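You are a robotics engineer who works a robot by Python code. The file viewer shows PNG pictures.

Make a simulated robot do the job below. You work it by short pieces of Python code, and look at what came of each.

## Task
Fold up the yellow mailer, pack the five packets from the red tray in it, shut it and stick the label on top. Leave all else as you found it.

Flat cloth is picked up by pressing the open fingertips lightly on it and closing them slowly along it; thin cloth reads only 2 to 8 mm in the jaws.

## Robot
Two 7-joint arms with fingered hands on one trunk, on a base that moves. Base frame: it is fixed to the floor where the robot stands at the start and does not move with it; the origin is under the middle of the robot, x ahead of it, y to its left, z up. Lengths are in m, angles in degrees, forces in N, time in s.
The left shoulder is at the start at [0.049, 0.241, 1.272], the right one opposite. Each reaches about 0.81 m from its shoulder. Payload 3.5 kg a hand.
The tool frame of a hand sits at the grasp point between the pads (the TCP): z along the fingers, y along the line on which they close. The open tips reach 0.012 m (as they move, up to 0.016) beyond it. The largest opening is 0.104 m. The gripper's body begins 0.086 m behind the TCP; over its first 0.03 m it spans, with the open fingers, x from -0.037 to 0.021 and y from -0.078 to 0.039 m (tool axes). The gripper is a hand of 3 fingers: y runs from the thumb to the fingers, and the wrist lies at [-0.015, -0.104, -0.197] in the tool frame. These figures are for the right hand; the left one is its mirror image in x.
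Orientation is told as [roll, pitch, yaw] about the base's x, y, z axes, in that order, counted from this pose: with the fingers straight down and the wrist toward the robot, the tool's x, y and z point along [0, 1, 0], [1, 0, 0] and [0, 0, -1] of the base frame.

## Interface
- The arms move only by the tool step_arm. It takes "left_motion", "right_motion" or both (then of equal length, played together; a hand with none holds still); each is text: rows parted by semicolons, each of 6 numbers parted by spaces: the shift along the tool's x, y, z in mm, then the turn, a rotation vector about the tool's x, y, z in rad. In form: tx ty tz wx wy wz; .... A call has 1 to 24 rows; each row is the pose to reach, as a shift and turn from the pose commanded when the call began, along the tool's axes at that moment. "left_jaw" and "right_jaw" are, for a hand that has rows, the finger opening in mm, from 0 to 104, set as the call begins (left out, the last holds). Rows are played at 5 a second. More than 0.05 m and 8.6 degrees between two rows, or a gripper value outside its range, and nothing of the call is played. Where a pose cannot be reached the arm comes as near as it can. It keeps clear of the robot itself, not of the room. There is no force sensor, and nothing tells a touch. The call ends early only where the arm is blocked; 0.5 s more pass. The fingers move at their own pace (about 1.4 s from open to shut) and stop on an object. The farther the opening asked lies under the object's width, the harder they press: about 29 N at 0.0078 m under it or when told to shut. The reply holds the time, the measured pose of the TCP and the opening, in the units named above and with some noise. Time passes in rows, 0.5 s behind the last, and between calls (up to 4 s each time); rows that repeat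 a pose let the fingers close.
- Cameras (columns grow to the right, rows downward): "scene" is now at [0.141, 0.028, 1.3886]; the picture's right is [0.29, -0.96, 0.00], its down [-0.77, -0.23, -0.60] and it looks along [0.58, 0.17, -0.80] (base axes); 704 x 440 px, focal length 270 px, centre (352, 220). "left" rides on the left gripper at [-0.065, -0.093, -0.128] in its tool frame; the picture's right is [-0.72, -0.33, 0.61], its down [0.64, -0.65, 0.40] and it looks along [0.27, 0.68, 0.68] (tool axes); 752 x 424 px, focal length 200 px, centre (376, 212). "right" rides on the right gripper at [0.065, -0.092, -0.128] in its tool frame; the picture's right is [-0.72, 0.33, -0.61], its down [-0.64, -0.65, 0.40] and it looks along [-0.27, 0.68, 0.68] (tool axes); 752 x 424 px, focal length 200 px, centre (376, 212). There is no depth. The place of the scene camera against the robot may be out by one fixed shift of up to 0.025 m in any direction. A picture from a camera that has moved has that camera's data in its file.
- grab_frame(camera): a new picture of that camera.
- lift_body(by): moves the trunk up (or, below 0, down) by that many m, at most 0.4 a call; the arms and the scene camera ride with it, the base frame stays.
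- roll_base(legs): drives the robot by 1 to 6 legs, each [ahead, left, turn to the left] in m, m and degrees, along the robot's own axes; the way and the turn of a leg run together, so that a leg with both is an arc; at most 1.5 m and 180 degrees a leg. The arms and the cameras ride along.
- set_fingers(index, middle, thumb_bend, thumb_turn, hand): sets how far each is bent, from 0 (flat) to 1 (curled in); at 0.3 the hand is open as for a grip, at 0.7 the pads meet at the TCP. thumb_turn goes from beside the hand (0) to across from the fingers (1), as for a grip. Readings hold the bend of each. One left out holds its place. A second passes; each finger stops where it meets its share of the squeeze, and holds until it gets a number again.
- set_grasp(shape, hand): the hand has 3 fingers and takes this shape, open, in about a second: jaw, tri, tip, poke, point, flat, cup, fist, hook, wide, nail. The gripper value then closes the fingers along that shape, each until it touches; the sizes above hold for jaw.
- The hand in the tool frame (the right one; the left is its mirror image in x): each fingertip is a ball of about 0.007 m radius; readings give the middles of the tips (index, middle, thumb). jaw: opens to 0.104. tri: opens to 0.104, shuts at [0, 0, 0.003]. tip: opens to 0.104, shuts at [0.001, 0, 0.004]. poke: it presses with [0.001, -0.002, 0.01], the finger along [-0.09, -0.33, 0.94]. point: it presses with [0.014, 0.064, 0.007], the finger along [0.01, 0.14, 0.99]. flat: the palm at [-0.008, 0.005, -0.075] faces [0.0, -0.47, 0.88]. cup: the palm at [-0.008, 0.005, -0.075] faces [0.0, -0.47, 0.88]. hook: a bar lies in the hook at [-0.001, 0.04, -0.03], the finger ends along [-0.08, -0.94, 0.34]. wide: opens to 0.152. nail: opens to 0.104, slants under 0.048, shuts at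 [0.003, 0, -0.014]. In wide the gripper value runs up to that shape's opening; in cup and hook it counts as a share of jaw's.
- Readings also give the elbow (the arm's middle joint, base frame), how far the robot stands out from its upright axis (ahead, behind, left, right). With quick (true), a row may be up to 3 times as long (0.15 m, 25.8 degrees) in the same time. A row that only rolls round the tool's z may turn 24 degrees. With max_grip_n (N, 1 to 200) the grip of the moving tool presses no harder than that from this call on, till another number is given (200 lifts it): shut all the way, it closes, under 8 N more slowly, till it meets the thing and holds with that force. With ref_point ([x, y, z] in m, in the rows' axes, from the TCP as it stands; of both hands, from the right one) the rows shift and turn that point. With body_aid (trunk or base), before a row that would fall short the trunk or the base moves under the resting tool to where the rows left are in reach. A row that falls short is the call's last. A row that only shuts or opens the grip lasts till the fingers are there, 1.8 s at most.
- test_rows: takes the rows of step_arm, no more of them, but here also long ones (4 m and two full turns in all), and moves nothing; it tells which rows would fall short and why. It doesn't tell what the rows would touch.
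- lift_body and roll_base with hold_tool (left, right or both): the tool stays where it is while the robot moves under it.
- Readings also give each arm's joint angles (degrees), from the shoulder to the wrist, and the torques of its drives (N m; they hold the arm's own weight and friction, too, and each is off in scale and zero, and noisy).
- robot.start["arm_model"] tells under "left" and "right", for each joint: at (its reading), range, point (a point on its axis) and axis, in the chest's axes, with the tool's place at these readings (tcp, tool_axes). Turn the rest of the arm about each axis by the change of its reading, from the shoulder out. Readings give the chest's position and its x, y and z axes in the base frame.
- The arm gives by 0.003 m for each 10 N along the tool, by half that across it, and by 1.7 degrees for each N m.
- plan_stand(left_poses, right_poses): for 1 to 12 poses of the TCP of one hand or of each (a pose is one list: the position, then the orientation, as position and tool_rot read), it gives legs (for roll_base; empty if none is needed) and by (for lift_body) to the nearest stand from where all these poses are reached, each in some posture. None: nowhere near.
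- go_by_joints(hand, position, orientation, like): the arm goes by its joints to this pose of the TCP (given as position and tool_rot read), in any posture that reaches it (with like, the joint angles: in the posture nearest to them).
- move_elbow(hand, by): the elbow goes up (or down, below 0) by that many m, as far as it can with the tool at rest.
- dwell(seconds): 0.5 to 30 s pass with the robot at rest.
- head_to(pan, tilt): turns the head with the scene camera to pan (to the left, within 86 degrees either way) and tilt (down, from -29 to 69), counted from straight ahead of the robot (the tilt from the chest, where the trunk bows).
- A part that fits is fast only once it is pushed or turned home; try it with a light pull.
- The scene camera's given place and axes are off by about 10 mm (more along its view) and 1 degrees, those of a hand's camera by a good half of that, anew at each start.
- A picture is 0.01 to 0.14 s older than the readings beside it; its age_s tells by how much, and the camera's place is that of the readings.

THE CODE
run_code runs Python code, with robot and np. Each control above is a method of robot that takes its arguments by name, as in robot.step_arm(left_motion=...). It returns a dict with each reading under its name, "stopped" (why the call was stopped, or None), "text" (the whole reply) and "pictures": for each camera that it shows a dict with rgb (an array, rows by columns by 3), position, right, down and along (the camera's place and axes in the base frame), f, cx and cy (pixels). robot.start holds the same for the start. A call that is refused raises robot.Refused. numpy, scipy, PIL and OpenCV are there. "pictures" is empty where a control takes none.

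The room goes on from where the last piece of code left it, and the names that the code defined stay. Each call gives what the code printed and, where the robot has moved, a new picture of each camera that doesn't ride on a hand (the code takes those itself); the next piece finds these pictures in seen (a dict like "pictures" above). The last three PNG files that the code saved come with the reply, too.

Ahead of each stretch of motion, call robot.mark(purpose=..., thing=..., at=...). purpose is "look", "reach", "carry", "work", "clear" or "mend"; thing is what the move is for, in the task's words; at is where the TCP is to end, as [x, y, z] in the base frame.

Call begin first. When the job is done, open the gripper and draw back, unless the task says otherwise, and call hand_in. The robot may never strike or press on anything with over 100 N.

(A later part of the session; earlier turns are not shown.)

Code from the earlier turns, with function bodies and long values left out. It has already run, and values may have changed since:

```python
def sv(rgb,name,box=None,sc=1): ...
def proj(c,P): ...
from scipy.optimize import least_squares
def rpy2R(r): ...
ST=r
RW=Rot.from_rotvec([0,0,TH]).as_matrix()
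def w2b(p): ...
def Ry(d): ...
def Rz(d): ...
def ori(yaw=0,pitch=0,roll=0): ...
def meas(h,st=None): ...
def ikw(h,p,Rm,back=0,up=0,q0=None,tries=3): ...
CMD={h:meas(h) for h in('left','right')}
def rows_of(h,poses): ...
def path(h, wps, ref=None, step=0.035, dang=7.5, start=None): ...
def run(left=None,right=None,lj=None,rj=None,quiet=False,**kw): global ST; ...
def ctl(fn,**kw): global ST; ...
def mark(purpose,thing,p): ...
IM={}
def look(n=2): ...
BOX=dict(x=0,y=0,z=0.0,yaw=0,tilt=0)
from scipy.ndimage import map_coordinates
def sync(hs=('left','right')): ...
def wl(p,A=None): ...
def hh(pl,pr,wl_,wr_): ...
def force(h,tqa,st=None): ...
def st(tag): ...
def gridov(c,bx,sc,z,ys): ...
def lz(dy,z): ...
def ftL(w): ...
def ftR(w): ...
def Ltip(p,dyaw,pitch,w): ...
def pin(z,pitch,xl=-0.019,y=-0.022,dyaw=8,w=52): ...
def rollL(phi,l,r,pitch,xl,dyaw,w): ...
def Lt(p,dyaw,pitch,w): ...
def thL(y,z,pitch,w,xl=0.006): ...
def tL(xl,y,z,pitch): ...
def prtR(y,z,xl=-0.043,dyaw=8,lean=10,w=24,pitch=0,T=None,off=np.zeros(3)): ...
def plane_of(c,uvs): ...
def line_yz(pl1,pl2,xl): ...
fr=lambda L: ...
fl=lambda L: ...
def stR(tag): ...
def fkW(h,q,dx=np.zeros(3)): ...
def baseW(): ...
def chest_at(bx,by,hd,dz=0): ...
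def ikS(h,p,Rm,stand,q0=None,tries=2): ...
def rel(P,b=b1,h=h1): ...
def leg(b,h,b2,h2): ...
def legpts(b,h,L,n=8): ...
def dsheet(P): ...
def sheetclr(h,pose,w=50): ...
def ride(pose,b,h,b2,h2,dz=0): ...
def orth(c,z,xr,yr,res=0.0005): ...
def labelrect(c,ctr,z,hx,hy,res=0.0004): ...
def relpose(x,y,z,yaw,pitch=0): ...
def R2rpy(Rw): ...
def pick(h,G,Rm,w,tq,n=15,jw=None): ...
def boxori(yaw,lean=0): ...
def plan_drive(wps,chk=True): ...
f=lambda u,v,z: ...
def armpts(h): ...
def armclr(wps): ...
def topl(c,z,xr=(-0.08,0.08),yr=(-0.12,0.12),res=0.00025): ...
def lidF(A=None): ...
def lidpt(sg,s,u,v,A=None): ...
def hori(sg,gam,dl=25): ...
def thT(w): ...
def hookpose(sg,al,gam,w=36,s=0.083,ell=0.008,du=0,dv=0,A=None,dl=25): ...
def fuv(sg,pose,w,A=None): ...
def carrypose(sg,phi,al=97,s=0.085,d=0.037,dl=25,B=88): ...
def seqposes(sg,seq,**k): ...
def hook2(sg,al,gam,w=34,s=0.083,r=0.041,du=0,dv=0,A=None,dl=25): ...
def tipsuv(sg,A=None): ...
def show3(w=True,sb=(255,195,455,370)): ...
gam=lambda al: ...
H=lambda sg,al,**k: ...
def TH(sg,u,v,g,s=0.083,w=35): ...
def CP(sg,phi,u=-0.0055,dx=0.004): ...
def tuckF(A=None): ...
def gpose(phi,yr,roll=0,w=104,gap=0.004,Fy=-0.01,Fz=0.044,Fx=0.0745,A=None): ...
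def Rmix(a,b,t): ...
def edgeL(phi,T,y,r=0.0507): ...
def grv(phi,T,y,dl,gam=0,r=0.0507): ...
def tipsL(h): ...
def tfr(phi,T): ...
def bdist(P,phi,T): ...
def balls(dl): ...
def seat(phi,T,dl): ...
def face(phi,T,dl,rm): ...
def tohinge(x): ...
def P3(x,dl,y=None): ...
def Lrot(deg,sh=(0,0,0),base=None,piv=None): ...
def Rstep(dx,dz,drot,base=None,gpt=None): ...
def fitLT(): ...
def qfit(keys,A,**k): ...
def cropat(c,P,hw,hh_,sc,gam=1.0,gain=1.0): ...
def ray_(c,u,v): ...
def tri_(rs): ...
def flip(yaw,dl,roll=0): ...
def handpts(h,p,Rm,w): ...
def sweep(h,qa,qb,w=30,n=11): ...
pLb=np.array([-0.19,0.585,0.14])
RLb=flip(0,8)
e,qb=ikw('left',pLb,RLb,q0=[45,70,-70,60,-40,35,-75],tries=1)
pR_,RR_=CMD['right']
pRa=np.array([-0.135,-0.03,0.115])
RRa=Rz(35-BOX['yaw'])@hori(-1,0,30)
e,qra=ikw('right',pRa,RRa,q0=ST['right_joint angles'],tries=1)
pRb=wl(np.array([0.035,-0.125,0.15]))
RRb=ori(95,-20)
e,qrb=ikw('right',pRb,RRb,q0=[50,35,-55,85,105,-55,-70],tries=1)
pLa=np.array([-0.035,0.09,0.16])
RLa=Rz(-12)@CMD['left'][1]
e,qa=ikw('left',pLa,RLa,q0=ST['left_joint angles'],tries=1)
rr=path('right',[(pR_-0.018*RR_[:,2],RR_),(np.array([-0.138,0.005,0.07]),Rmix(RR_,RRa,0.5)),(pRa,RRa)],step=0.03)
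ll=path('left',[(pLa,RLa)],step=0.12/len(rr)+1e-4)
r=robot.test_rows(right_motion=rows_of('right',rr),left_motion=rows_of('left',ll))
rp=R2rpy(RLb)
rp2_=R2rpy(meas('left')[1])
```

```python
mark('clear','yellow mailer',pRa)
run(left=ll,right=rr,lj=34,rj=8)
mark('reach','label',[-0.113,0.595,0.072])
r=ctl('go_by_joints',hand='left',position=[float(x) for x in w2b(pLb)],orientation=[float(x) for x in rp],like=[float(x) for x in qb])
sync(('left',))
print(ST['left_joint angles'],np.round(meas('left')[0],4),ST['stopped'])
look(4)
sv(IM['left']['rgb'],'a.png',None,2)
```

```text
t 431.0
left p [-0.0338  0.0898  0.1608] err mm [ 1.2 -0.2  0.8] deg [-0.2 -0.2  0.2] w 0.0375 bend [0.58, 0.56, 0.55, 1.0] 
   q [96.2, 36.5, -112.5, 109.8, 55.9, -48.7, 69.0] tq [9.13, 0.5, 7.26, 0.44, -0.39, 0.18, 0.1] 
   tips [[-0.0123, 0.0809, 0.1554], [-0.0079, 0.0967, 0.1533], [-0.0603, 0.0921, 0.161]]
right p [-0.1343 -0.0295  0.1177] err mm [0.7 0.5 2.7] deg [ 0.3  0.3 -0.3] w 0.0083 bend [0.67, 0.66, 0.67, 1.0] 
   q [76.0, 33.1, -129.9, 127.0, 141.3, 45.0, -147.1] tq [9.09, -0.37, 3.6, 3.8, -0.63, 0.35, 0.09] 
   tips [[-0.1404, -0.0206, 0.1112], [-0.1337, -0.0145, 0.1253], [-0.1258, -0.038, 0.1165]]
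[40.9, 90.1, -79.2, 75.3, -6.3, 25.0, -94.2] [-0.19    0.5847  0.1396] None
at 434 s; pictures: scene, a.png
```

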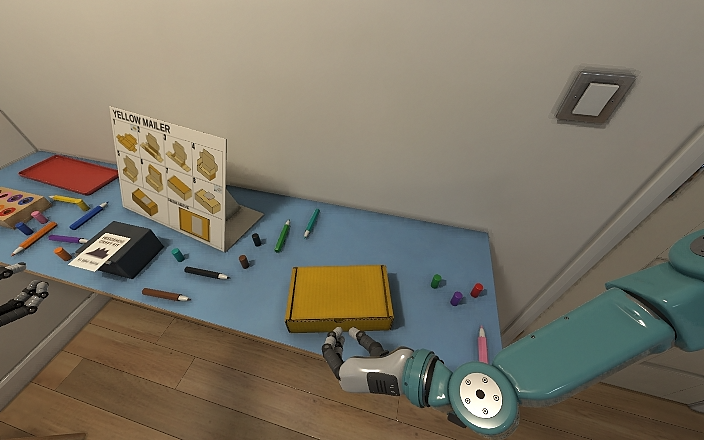

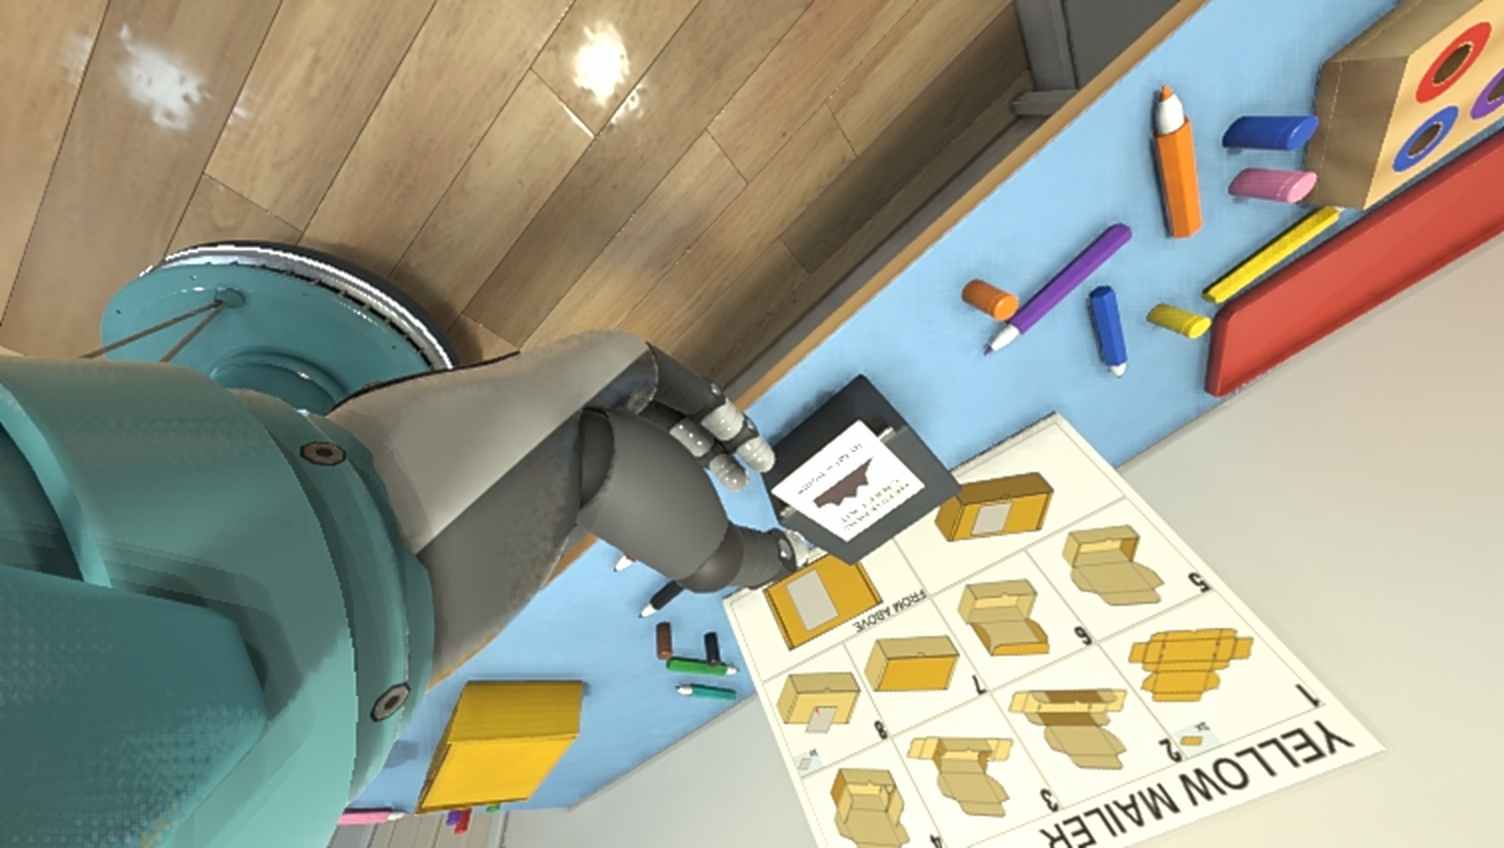

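```python
VA=dict(IM['left']); VS=dict(IM['scene'])
def labcorners(c,guess,thr=215):
    im=np.asarray(c['rgb']).astype(np.float32); g=im.min(2)
    uv=[np.array(proj(c,np.array(p))).ravel()[:2] for p in guess]
    ctr=np.mean(uv,0); L=[]
    for it in range(2):
        L=[]
        for i in range(4):
            a,b=uv[i],uv[(i+1)%4]; d=(b-a)/np.linalg.norm(b-a); n=np.array([d[1],-d[0]]); n*=np.sign(n@(a-ctr))
            pts_=[]
            for t in np.linspace(0.08,0.92,25):
                p=a+(b-a)*t; s_=np.arange(-6 if it==0 else -2.5,6.01 if it==0 else 2.51,0.25)
                v=map_coordinates(g,[p[1]+s_*n[1],p[0]+s_*n[0]],order=1); gr=-np.gradient(v); k=np.argmax(gr)
                if gr[k]>8 and v[max(k-5,0)]>thr-40:
                    w_=np.clip(gr[max(k-4,0):k+5],0,None); pts_.append(p+n*(s_[max(k-4,0):k+5]@w_/w_.sum()))
            pts_=np.array(pts_)
            for _ in range(3):
                m=pts_.mean(0); dd=np.linalg.svd(pts_-m)[2][0]; res=np.abs((pts_-m)@np.array([dd[1],-dd[0]])); keep=res<max(0.35,np.percentile(res,75)); pts_=pts_[keep]
            L.append((m,dd))
        uv=[]
        for i in range(4):
            (m1,d1),(m2,d2)=L[i-1],L[i]; t=np.linalg.solve(np.c_[d1,-d2],m2-m1); uv.append(m1+d1*t[0])
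    return np.array(uv)
G0=[[-0.121,0.634,0.072],[-0.121,0.556,0.072],[-0.02,0.556,0.073],[-0.02,0.634,0.073]]
uA=labcorners(VA,G0); print(np.round(uA,1),np.round([np.array(proj(VA,np.array(p))).ravel() for p in G0],1))
def fitlab(views,x0=(-0.121,0.595,0.072,0,0,0.101,0.077),fixsize=True):
    def cs(x):
        Rm=Rz(x[3])@Ry(-x[4]); return [np.array(x[:3])+Rm@np.array(v) for v in [(0,x[6]/2,0),(0,-x[6]/2,0),(x[5],-x[6]/2,0),(x[5],x[6]/2,0)]]
    def f(x):
        r=[]
        for c,uv in views:
            for p,u in zip(cs(x),uv): r+=list(np.array(proj(c,p)).ravel()[:2]-u)
        r+=[(x[5]-0.101)*(1e3 if fixsize else 50),(x[6]-0.077)*(1e3 if fixsize else 50),x[4]*0.3]
        return r
    r=least_squares(f,x0,x_scale=[1e-3]*3+[1,1,1e-3,1e-3]); return r.x,np.abs(r.fun).max(),cs(r.x)
xl,e_,cs_=fitlab([(VA,uA)]); print(np.round(xl,4),e_)
```

```text
[[429.2 209.2]
 [384.2 245.3]
 [423.1 270.4]
 [462.2 242.7]] [[429.7 209.6]
 [384.7 246. ]
 [423.  270.9]
 [462.3 242.8]]
[-0.124   0.5957  0.0737 -0.0191  0.394   0.101   0.077 ] 0.13746475712059691
at 434 s; pictures: none, as the robot has not moved
```

```python
ppre=np.array([-0.15,0.5957,0.0735])
ll=path('left',[(np.array([-0.172,0.592,0.095]),flip(0,2)),(ppre,flip(0,0),0.018)],step=0.028)
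r=robot.test_rows(left_motion=rows_of('left',ll+[(np.array([-0.115,0.5957,0.0735]),flip(0,0))])); print(len(ll),r['text'])
if 'every row' in r['text']:
    mark('reach','label',[-0.115,0.5957,0.0735])
    run(left=ll)
    mark('reach','lid, ready to press the label',pRb)
    r=ctl('go_by_joints',hand='right',position=[float(x) for x in w2b(pRb)],orientation=[float(x) for x in R2rpy(RRb)],like=[float(x) for x in qrb])
    sync(('right',)); print(ST['right_joint angles'],np.round(meas('right')[0],4),ST['stopped'], np.round(meas('left')[0],4))
    look(4); VB=dict(IM['left'])
    a_,o_=cropat(VB,[-0.1,0.595,0.073],90,80,6); a_.save('a.png')
    uB=labcorners(VB,cs_); print(np.round(uB,1))
    for vs in ([(VB,uB)],[(VA,uA),(VB,uB)]):
        for fs_ in (True,False):
            x_,e_,c__=fitlab(vs,fixsize=fs_); print(np.round(x_,4),round(e_,2))
```

```text
4 every row is in reach
left fingertips at the last pose, as now bent (base frame): [[0.347, 0.619, 0.852], [0.352, 0.603, 0.852], [0.348, 0.613, 0.901]]
t 435.6
left p [-0.1508  0.5976  0.0753] err mm [-0.8  1.9  1.8] deg [-0.   0.2 -0.1] w 0.0323 bend [0.57, 0.57, 0.58, 1.0] 
   q [36.6, 70.2, -76.5, 47.9, 10.6, 35.5, -113.6] tq [4.38, 10.47, 4.67, -1.49, 0.48, 0.12, -0.04] 
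   tips [[-0.1468, 0.6035, 0.0516], [-0.147, 0.587, 0.0513], [-0.1475, 0.5977, 0.1001]]
[50.8, 36.4, -52.2, 81.8, 102.8, -56.9, -61.3] [ 0.049  -0.0901  0.1499] None [-0.1513  0.5975  0.0749]
[[426.5 234.4]
 [366.9 279.7]
 [415.8 293.6]
 [462.8 262.1]]
[-0.124   0.5952  0.0734  0.2516  0.163   0.1011  0.0769] 0.4
[-0.1281  0.5969  0.0758 -0.207  -0.605   0.1025  0.075 ] 0.18
[-0.1237  0.5953  0.0732  0.1452  0.2679  0.1012  0.0769] 0.52
[-0.1241  0.5954  0.0735 -0.1557 -0.4764  0.1041  0.0769] 0.35
at 438 s; pictures: scene, a.png
```

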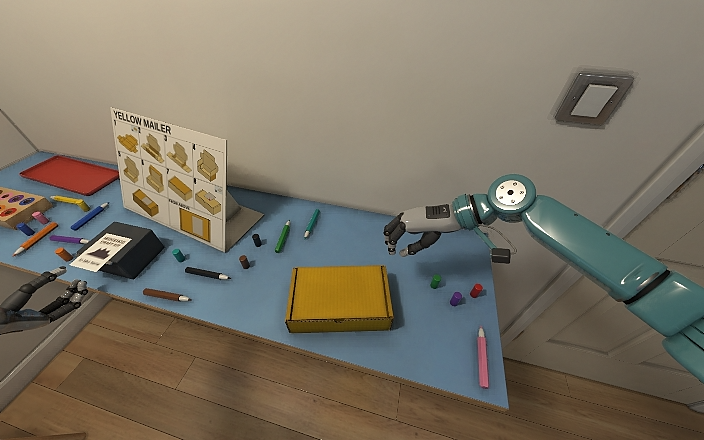

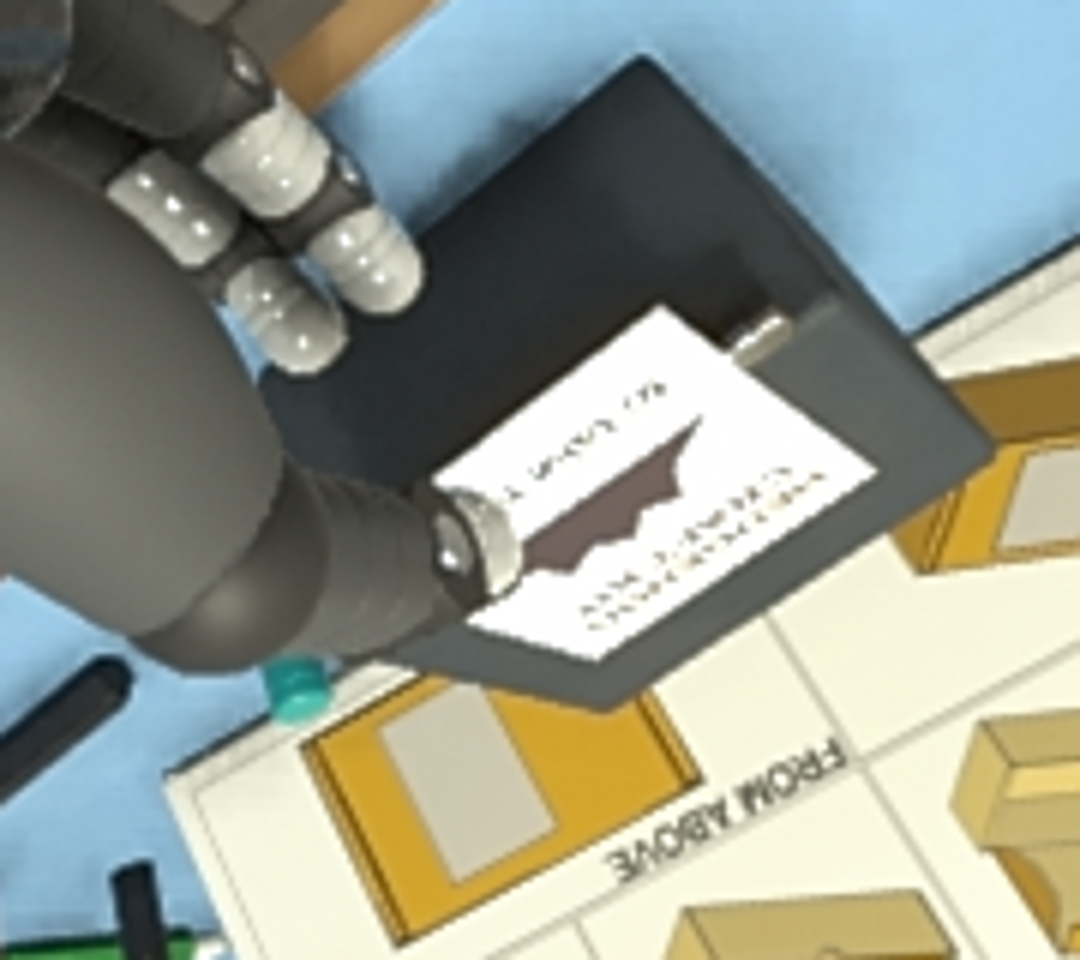

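```python
pg=np.array([-0.1148,0.595,0.0728])
ll=path('left',[(np.array([-0.122,0.595,0.0728]),flip(0,0),0.015),(pg,flip(0,0))])
mark('reach','label',pg)
run(left=ll)
m_=meas('left')[0]; print(np.round(m_,4))
if abs(m_[0]+0.116)<0.003 and abs(m_[2]-0.0738)<0.003:
    run(left=[(pg,flip(0,0))]*3,lj=0,max_grip_n=12)
    print(ST['left_fingertips'])
    look(4); VC=dict(IM['left'])
    a_,o_=cropat(VC,[-0.1,0.595,0.073],90,80,6); a_.save('a.png')
    b2,o_=cropat(IM['scene'],[-0.1,0.595,0.073],60,45,9); b2.save('b.png')
    tqL1=np.array(ST['left_joint torques'])
```

```text
t 439.3
left p [-0.1151  0.5958  0.0716] err mm [-0.3  0.8 -1.2] deg [-0.   0.2 -0.2] w 0.0323 bend [0.57, 0.57, 0.58, 1.0] 
   q [42.3, 63.9, -78.8, 40.5, 5.1, 35.9, -108.7] tq [5.61, 9.12, 4.26, -1.45, 0.46, 0.16, -0.04] 
   tips [[-0.1111, 0.6017, 0.0479], [-0.1113, 0.5852, 0.0476], [-0.1118, 0.5959, 0.0964]]
[-0.1151  0.5958  0.0716]
t 441.4
left p [-0.1152  0.5963  0.072 ] err mm [-0.4  1.3 -0.8] deg [-0.1  0.3 -0.1] w 0.0 bend [0.7, 0.71, 0.7, 1.0] 
   q [42.4, 64.0, -78.9, 40.6, 5.0, 35.8, -108.5] tq [5.35, 8.51, 4.13, -1.15, 0.39, 0.17, -0.1] 
   tips [[-0.1114, 0.6005, 0.0692], [-0.112, 0.5846, 0.0665], [-0.1119, 0.5952, 0.0792]]
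[[-0.0043, 0.0028, 0.0038], [0.0116, 0.0055, 0.0032], [0.0011, -0.0072, 0.0032]]
at 441 s; pictures: scene, a.png, b.png
```

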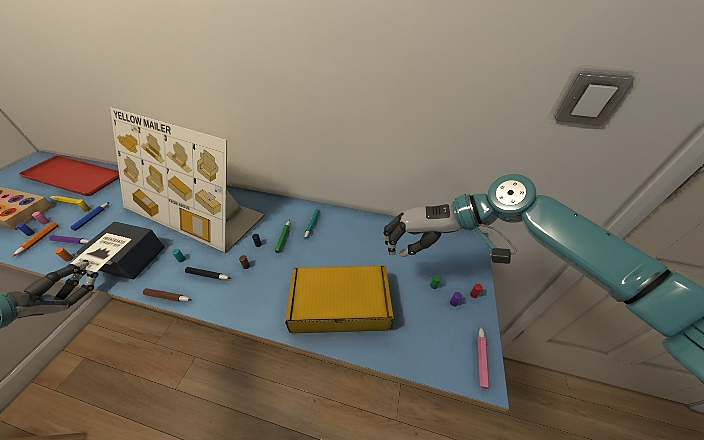

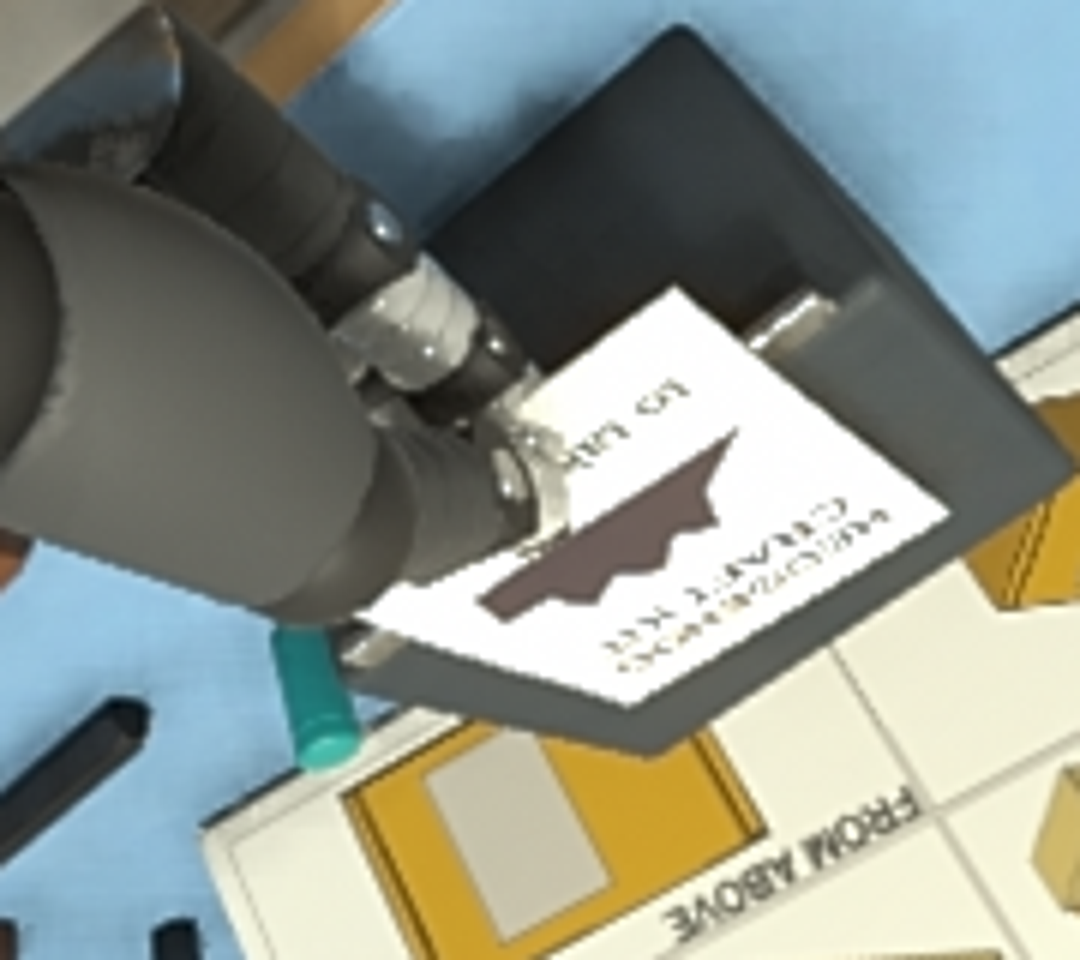

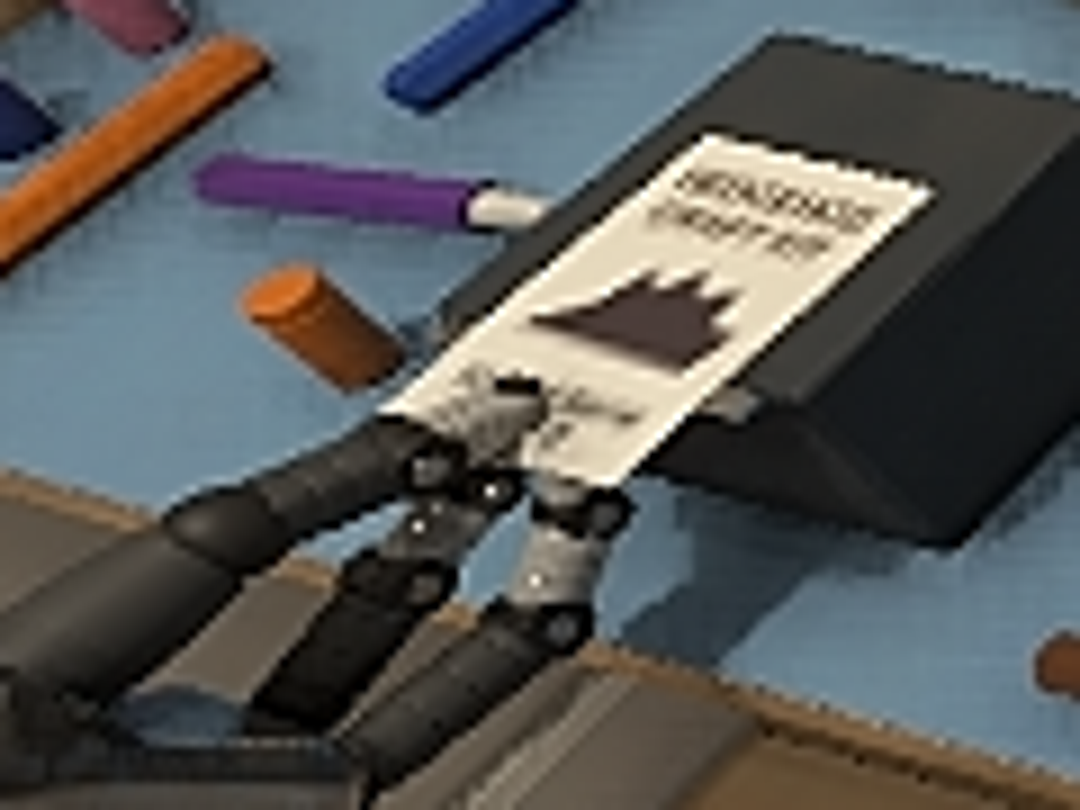

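```python
FE_=np.array([-0.023,0.595,0.0734])
def peel(a,sl=0):
    Q=Ry(a); return (FE_+Q@(pg-FE_)+np.array([sl,0,0]),Q@flip(0,0))
print(np.round(peel(15)[0],4),np.round(peel(15)[1][:,2],3))
ll=[peel(a,0.0003) for a in (2.5,6,10,14)]
r=robot.test_rows(left_motion=rows_of('left',ll+[peel(20),peel(26),peel(30)])); print(r['text'])
if 'every row' in r['text']:
    mark('work','label',peel(28)[0])
    run(left=ll)
    print(ST['left_fingertips'],force('left',tqL1))
    look(4); VD=dict(IM['left'])
    a_,o_=cropat(VD,[-0.1,0.595,0.073],90,80,6); a_.save('a.png')
    b2,o_=cropat(IM['scene'],[-0.1,0.595,0.073],60,45,9); b2.save('b.png')
```

```text
[-0.1118  0.595   0.0966] [ 0.966  0.    -0.259]
every row is in reach
left fingertips at the last pose, as now bent (base frame): [[0.357, 0.62, 0.916], [0.36, 0.605, 0.915], [0.363, 0.616, 0.925]]
t 442.8
left p [-0.1132  0.5964  0.0947] err mm [-1.3  1.4 -0.3] deg [-0.2  0.4  0.1] w 0.0 bend [0.7, 0.71, 0.7, 1.0] 
   q [65.6, 71.1, -101.7, 53.6, -23.3, 29.9, -75.0] tq [6.19, 5.46, 4.7, -2.14, 0.17, -0.07, -0.01] 
   tips [[-0.11, 0.6007, 0.0915], [-0.1115, 0.5848, 0.0886], [-0.1084, 0.5953, 0.1009]]
[[-0.0043, 0.0023, 0.0039], [0.0116, 0.0055, 0.0032], [0.0011, -0.0072, 0.0032]] [ 9.5  5.5 -7. ]
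at 443 s; pictures: scene, a.png, b.png
```

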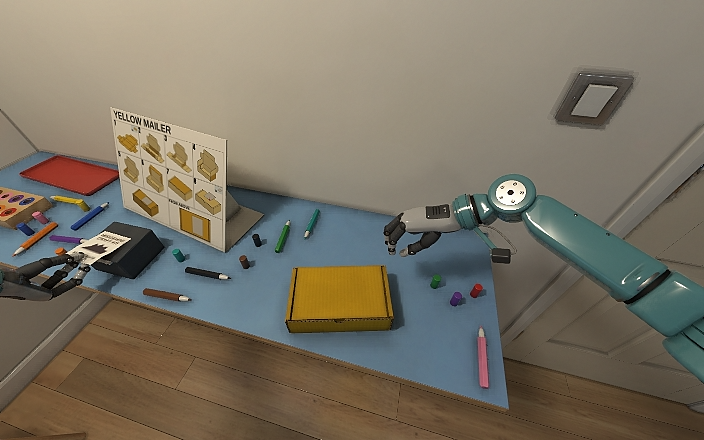

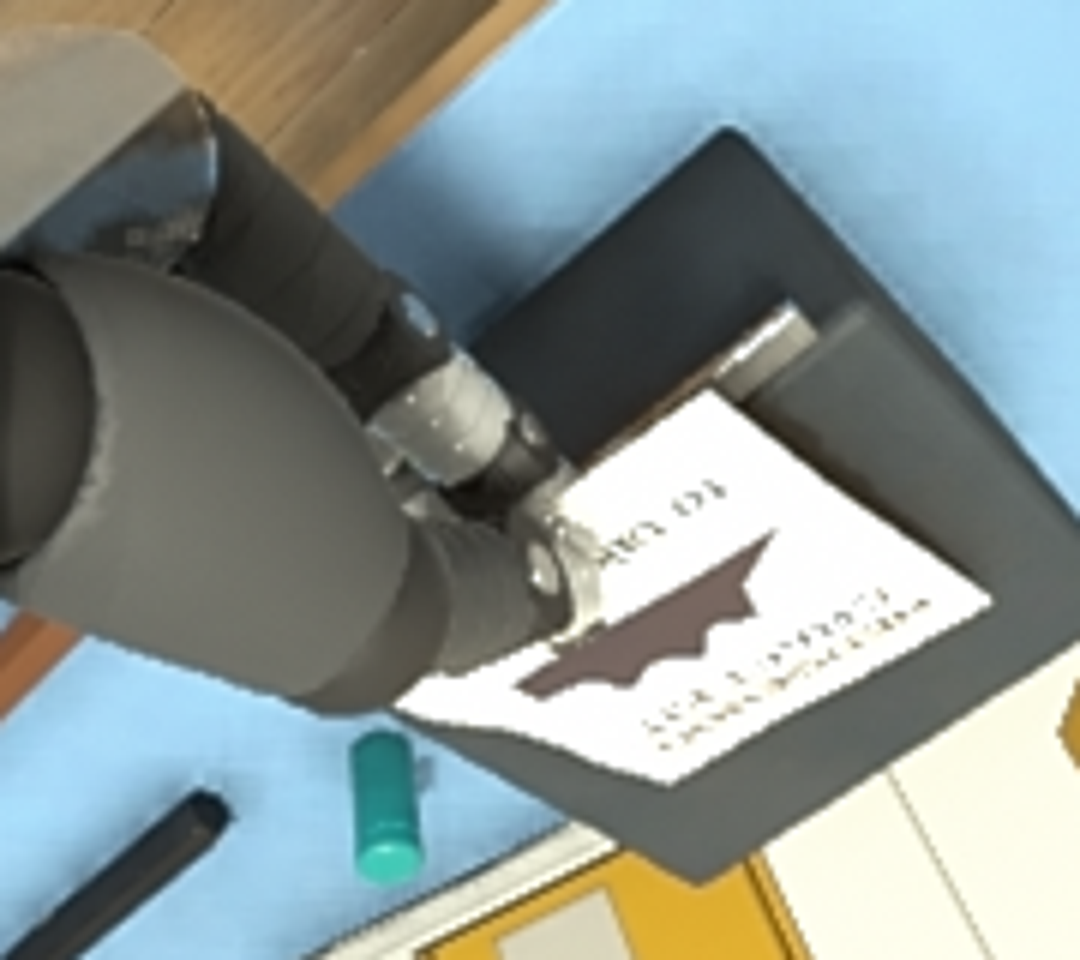

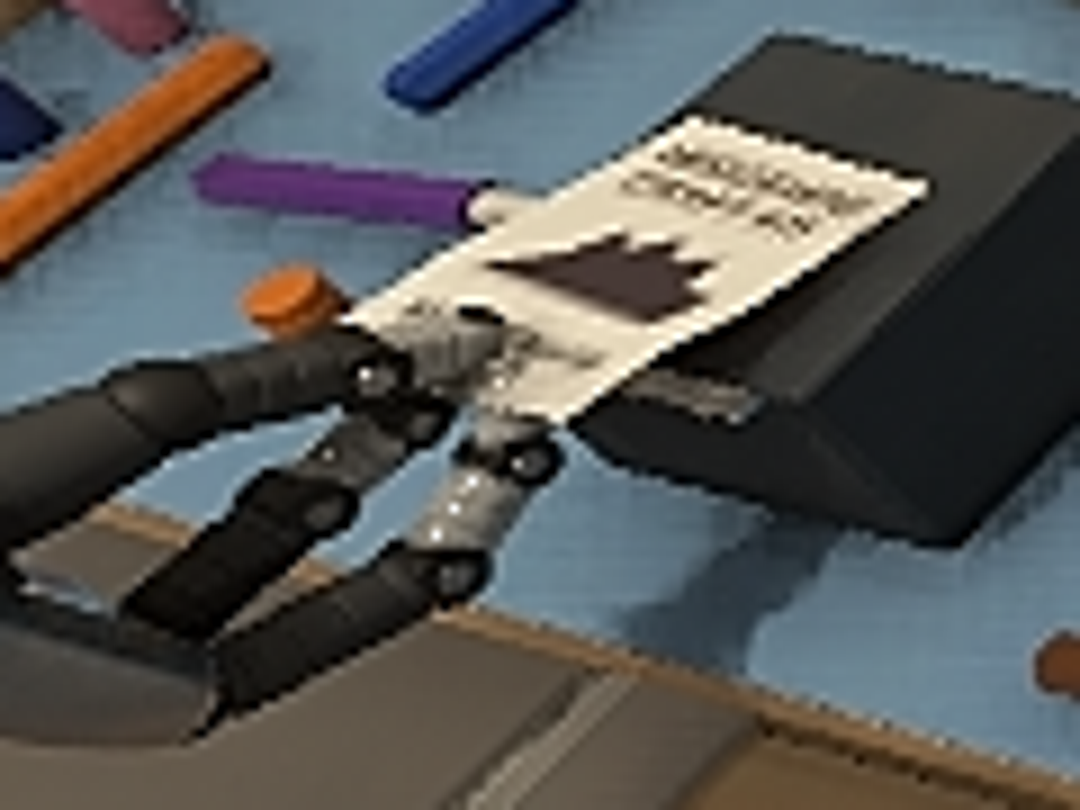

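```python
ll=path('left',[(np.array([-0.11,0.595,0.108]),flip(0,17),0.014),(np.array([-0.11,0.593,0.13]),flip(0,19),0.022),(np.array([-0.115,0.58,0.158]),flip(0,20))])
r=robot.test_rows(left_motion=rows_of('left',ll)); print(len(ll),r['text'])
if 'every row' in r['text']:
    mark('carry','label',wl(np.array([-0.035,-0.018,0.10])))
    run(left=ll)
    print(ST['left_fingertips'])
    look(4); VE=dict(IM['left']); VEs=dict(IM['scene']); VEr=dict(IM['right'])
    a_,oa=cropat(VE,[-0.08,0.58,0.13],90,80,6); a_.save('a.png')
    b2,ob=cropat(VEs,[-0.08,0.58,0.13],60,45,9); b2.save('b.png')
    c_,oc_=cropat(VEr,[-0.08,0.58,0.13],40,40,12); c_.save('c.png')
    print(oa,ob,oc_)
```

```text
4 every row is in reach
left fingertips at the last pose, as now bent (base frame): [[0.351, 0.602, 0.957], [0.354, 0.587, 0.954], [0.355, 0.598, 0.966]]
t 444.6
left p [-0.1145  0.5823  0.1554] err mm [ 0.5  2.3 -2.6] deg [-0.1  0.3  0.2] w 0.0 bend [0.7, 0.71, 0.7, 1.0] 
   q [88.9, 79.0, -114.4, 69.2, -54.3, 34.5, -44.0] tq [5.96, 1.68, 6.51, -0.99, 0.1, -0.18, 0.01] 
   tips [[-0.1113, 0.5884, 0.1523], [-0.1143, 0.5715, 0.1483], [-0.109, 0.5812, 0.161]]
[[-0.0061, 0.0018, 0.0041], [0.0108, 0.0066, 0.0026], [0.0011, -0.0072, 0.0032]]
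(307, 172, 6) (24, 197, 9) (333, 87, 12)
at 445 s; pictures: scene, a.png, b.png, c.png
```

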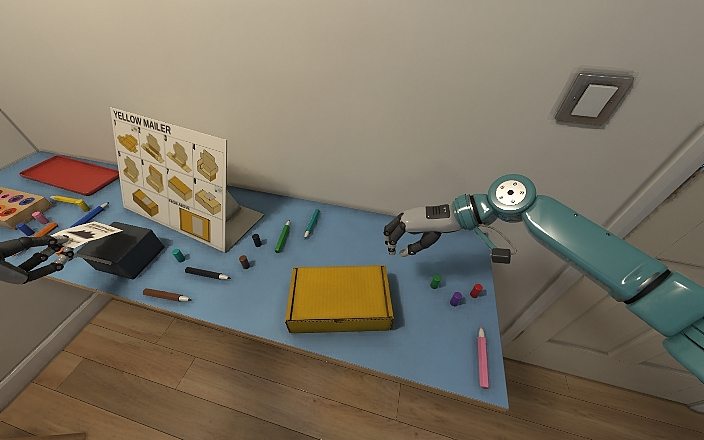

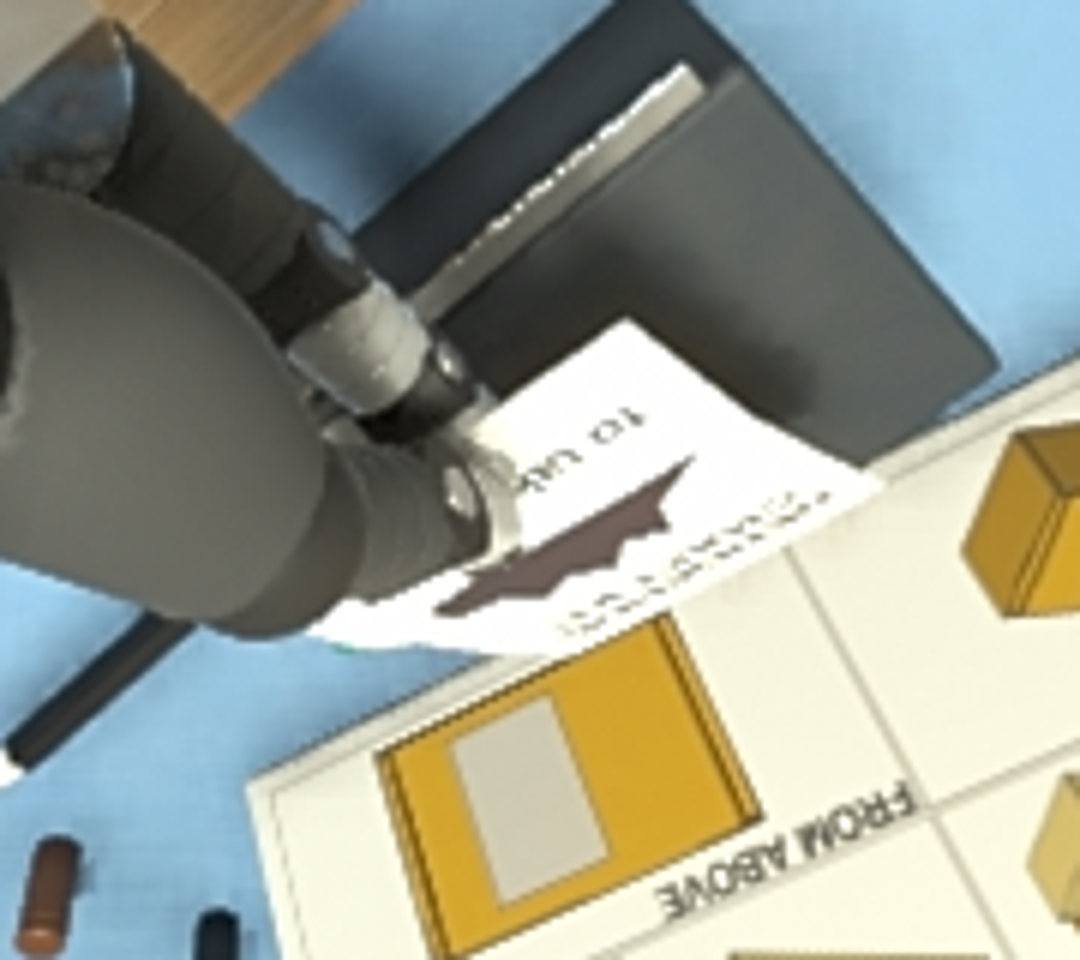

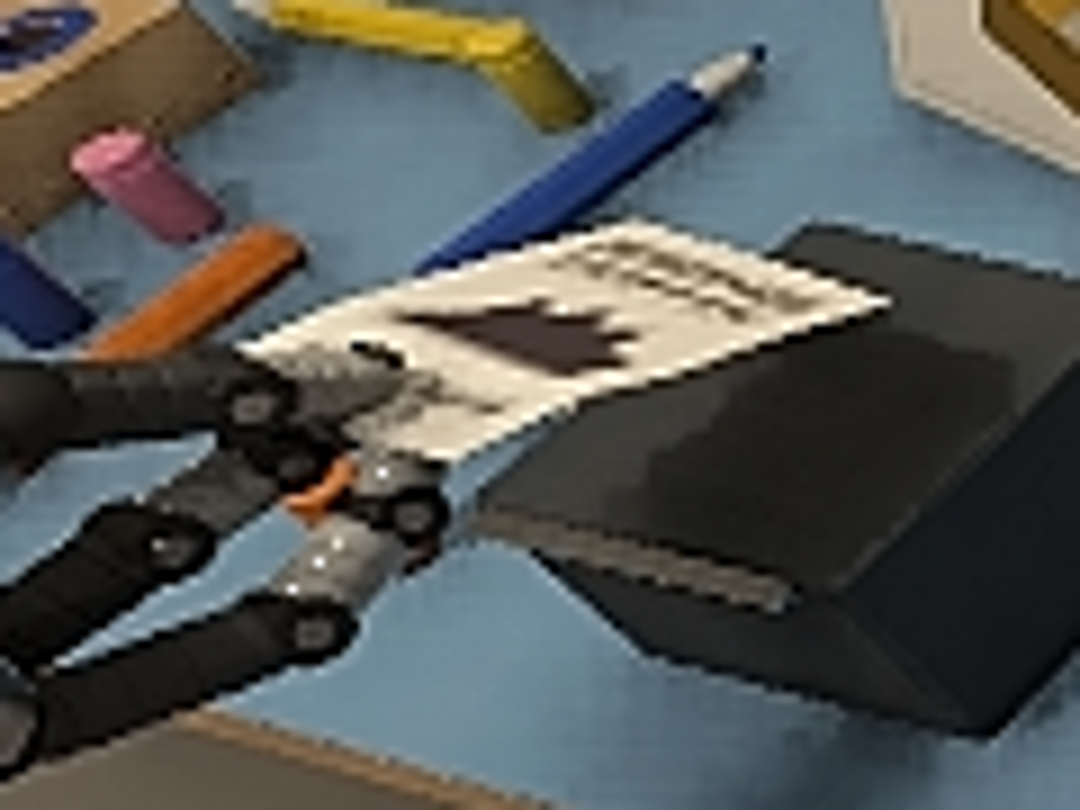

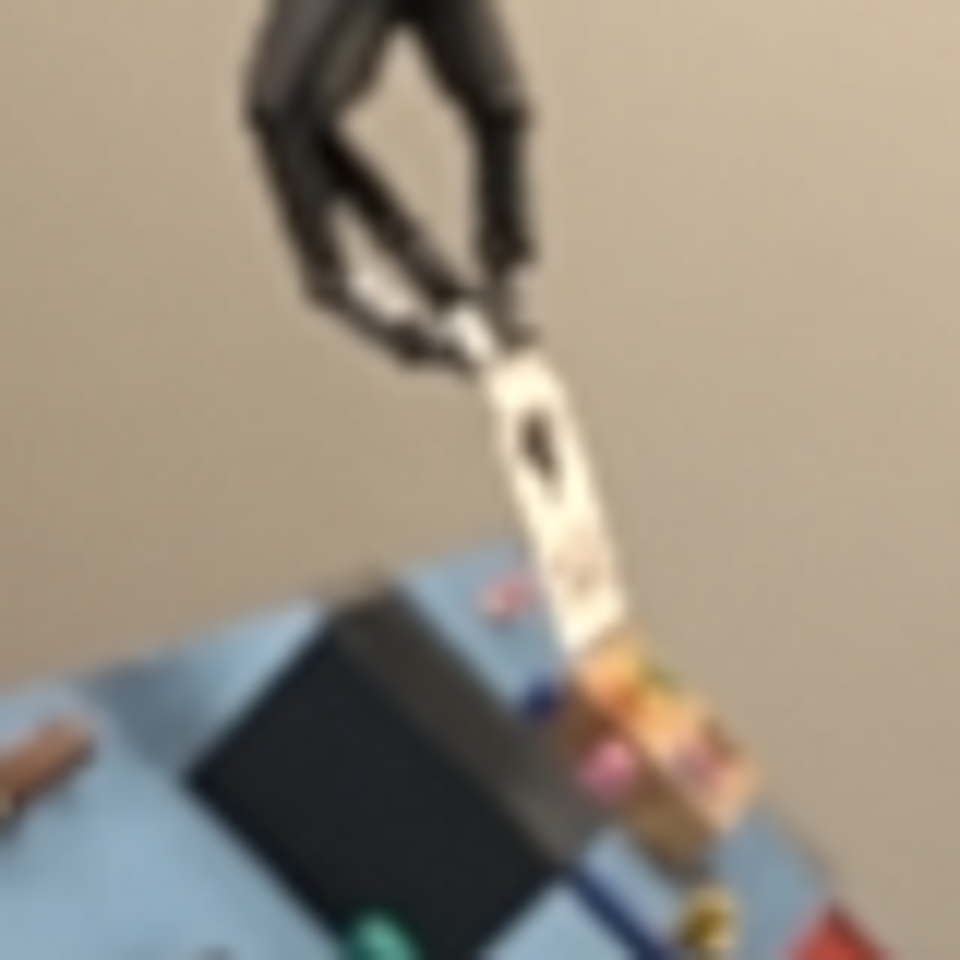

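```python
RB=Rz(BOX['yaw'])
pH=wl(np.array([-0.036,-0.018,0.145]))
ll=path('left',[(np.array([-0.12,0.55,0.163]),flip(0.5,20,-1),0.03),(np.array([-0.122,0.40,0.166]),flip(4,20,-5)),(np.array([-0.095,0.2,0.162]),flip(10,20,-10)),(pH+np.array([-0.008,0.03,0.005]),flip(15.5,20,-14)),(pH,flip(BOX['yaw'],20,-14),0.02)],step=0.042)
q=ST['left_joint angles']
for ps_ in ll:
    e,q=ikw('left',ps_[0],ps_[1],q0=q,tries=1)
print(len(ll),np.round(q),hh(ll[-1],meas('right')[:2],0,8))
r=robot.test_rows(left_motion=rows_of('left',ll)); print(r['text'])
if 'every row' in r['text']:
    mark('carry','label',wl(np.array([-0.035,-0.018,0.10])))
    run(left=ll)
    print(ST['left_fingertips'])
    look(4)
    Pc=wl(np.array([0,-0.018,0.10]))
    a_,oa=cropat(IM['left'],Pc,110,90,5); a_.save('a.png')
    b2,ob=cropat(IM['scene'],Pc,75,60,7); b2.save('b.png')
    c_,oc_=cropat(IM['right'],Pc,130,110,4); c_.save('c.png')
    print(oa,ob,oc_)
```

```text
18 [  72.   13. -101.  114. -152.   87.  118.] (89.9, 'mid', 'idx')
every row is in reach
left fingertips at the last pose, as now bent (base frame): [[0.588, 0.062, 0.945], [0.596, 0.047, 0.945], [0.592, 0.06, 0.955]]
t 448.7
left p [-0.0516 -0.0078  0.149 ] err mm [-2.1 -0.4  4. ] deg [-0.2  0.2 -0.1] w 0.0 bend [0.7, 0.7, 0.7, 1.0] 
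   q [74.9, 12.8, -103.4, 114.9, -149.7, 85.7, 120.2] tq [8.11, -0.24, 6.53, 2.11, -0.58, 0.02, -0.04] 
   tips [[-0.0505, -0.0018, 0.1445], [-0.0466, -0.0199, 0.1454], [-0.0465, -0.0056, 0.1547]]
[[-0.0061, 0.0018, 0.0041], [0.0119, 0.006, 0.0026], [0.0011, -0.0072, 0.0032]]
(292, 147, 5) (273, 221, 7) (189, 90, 4)
at 449 s; pictures: scene, a.png, b.png, c.png
```

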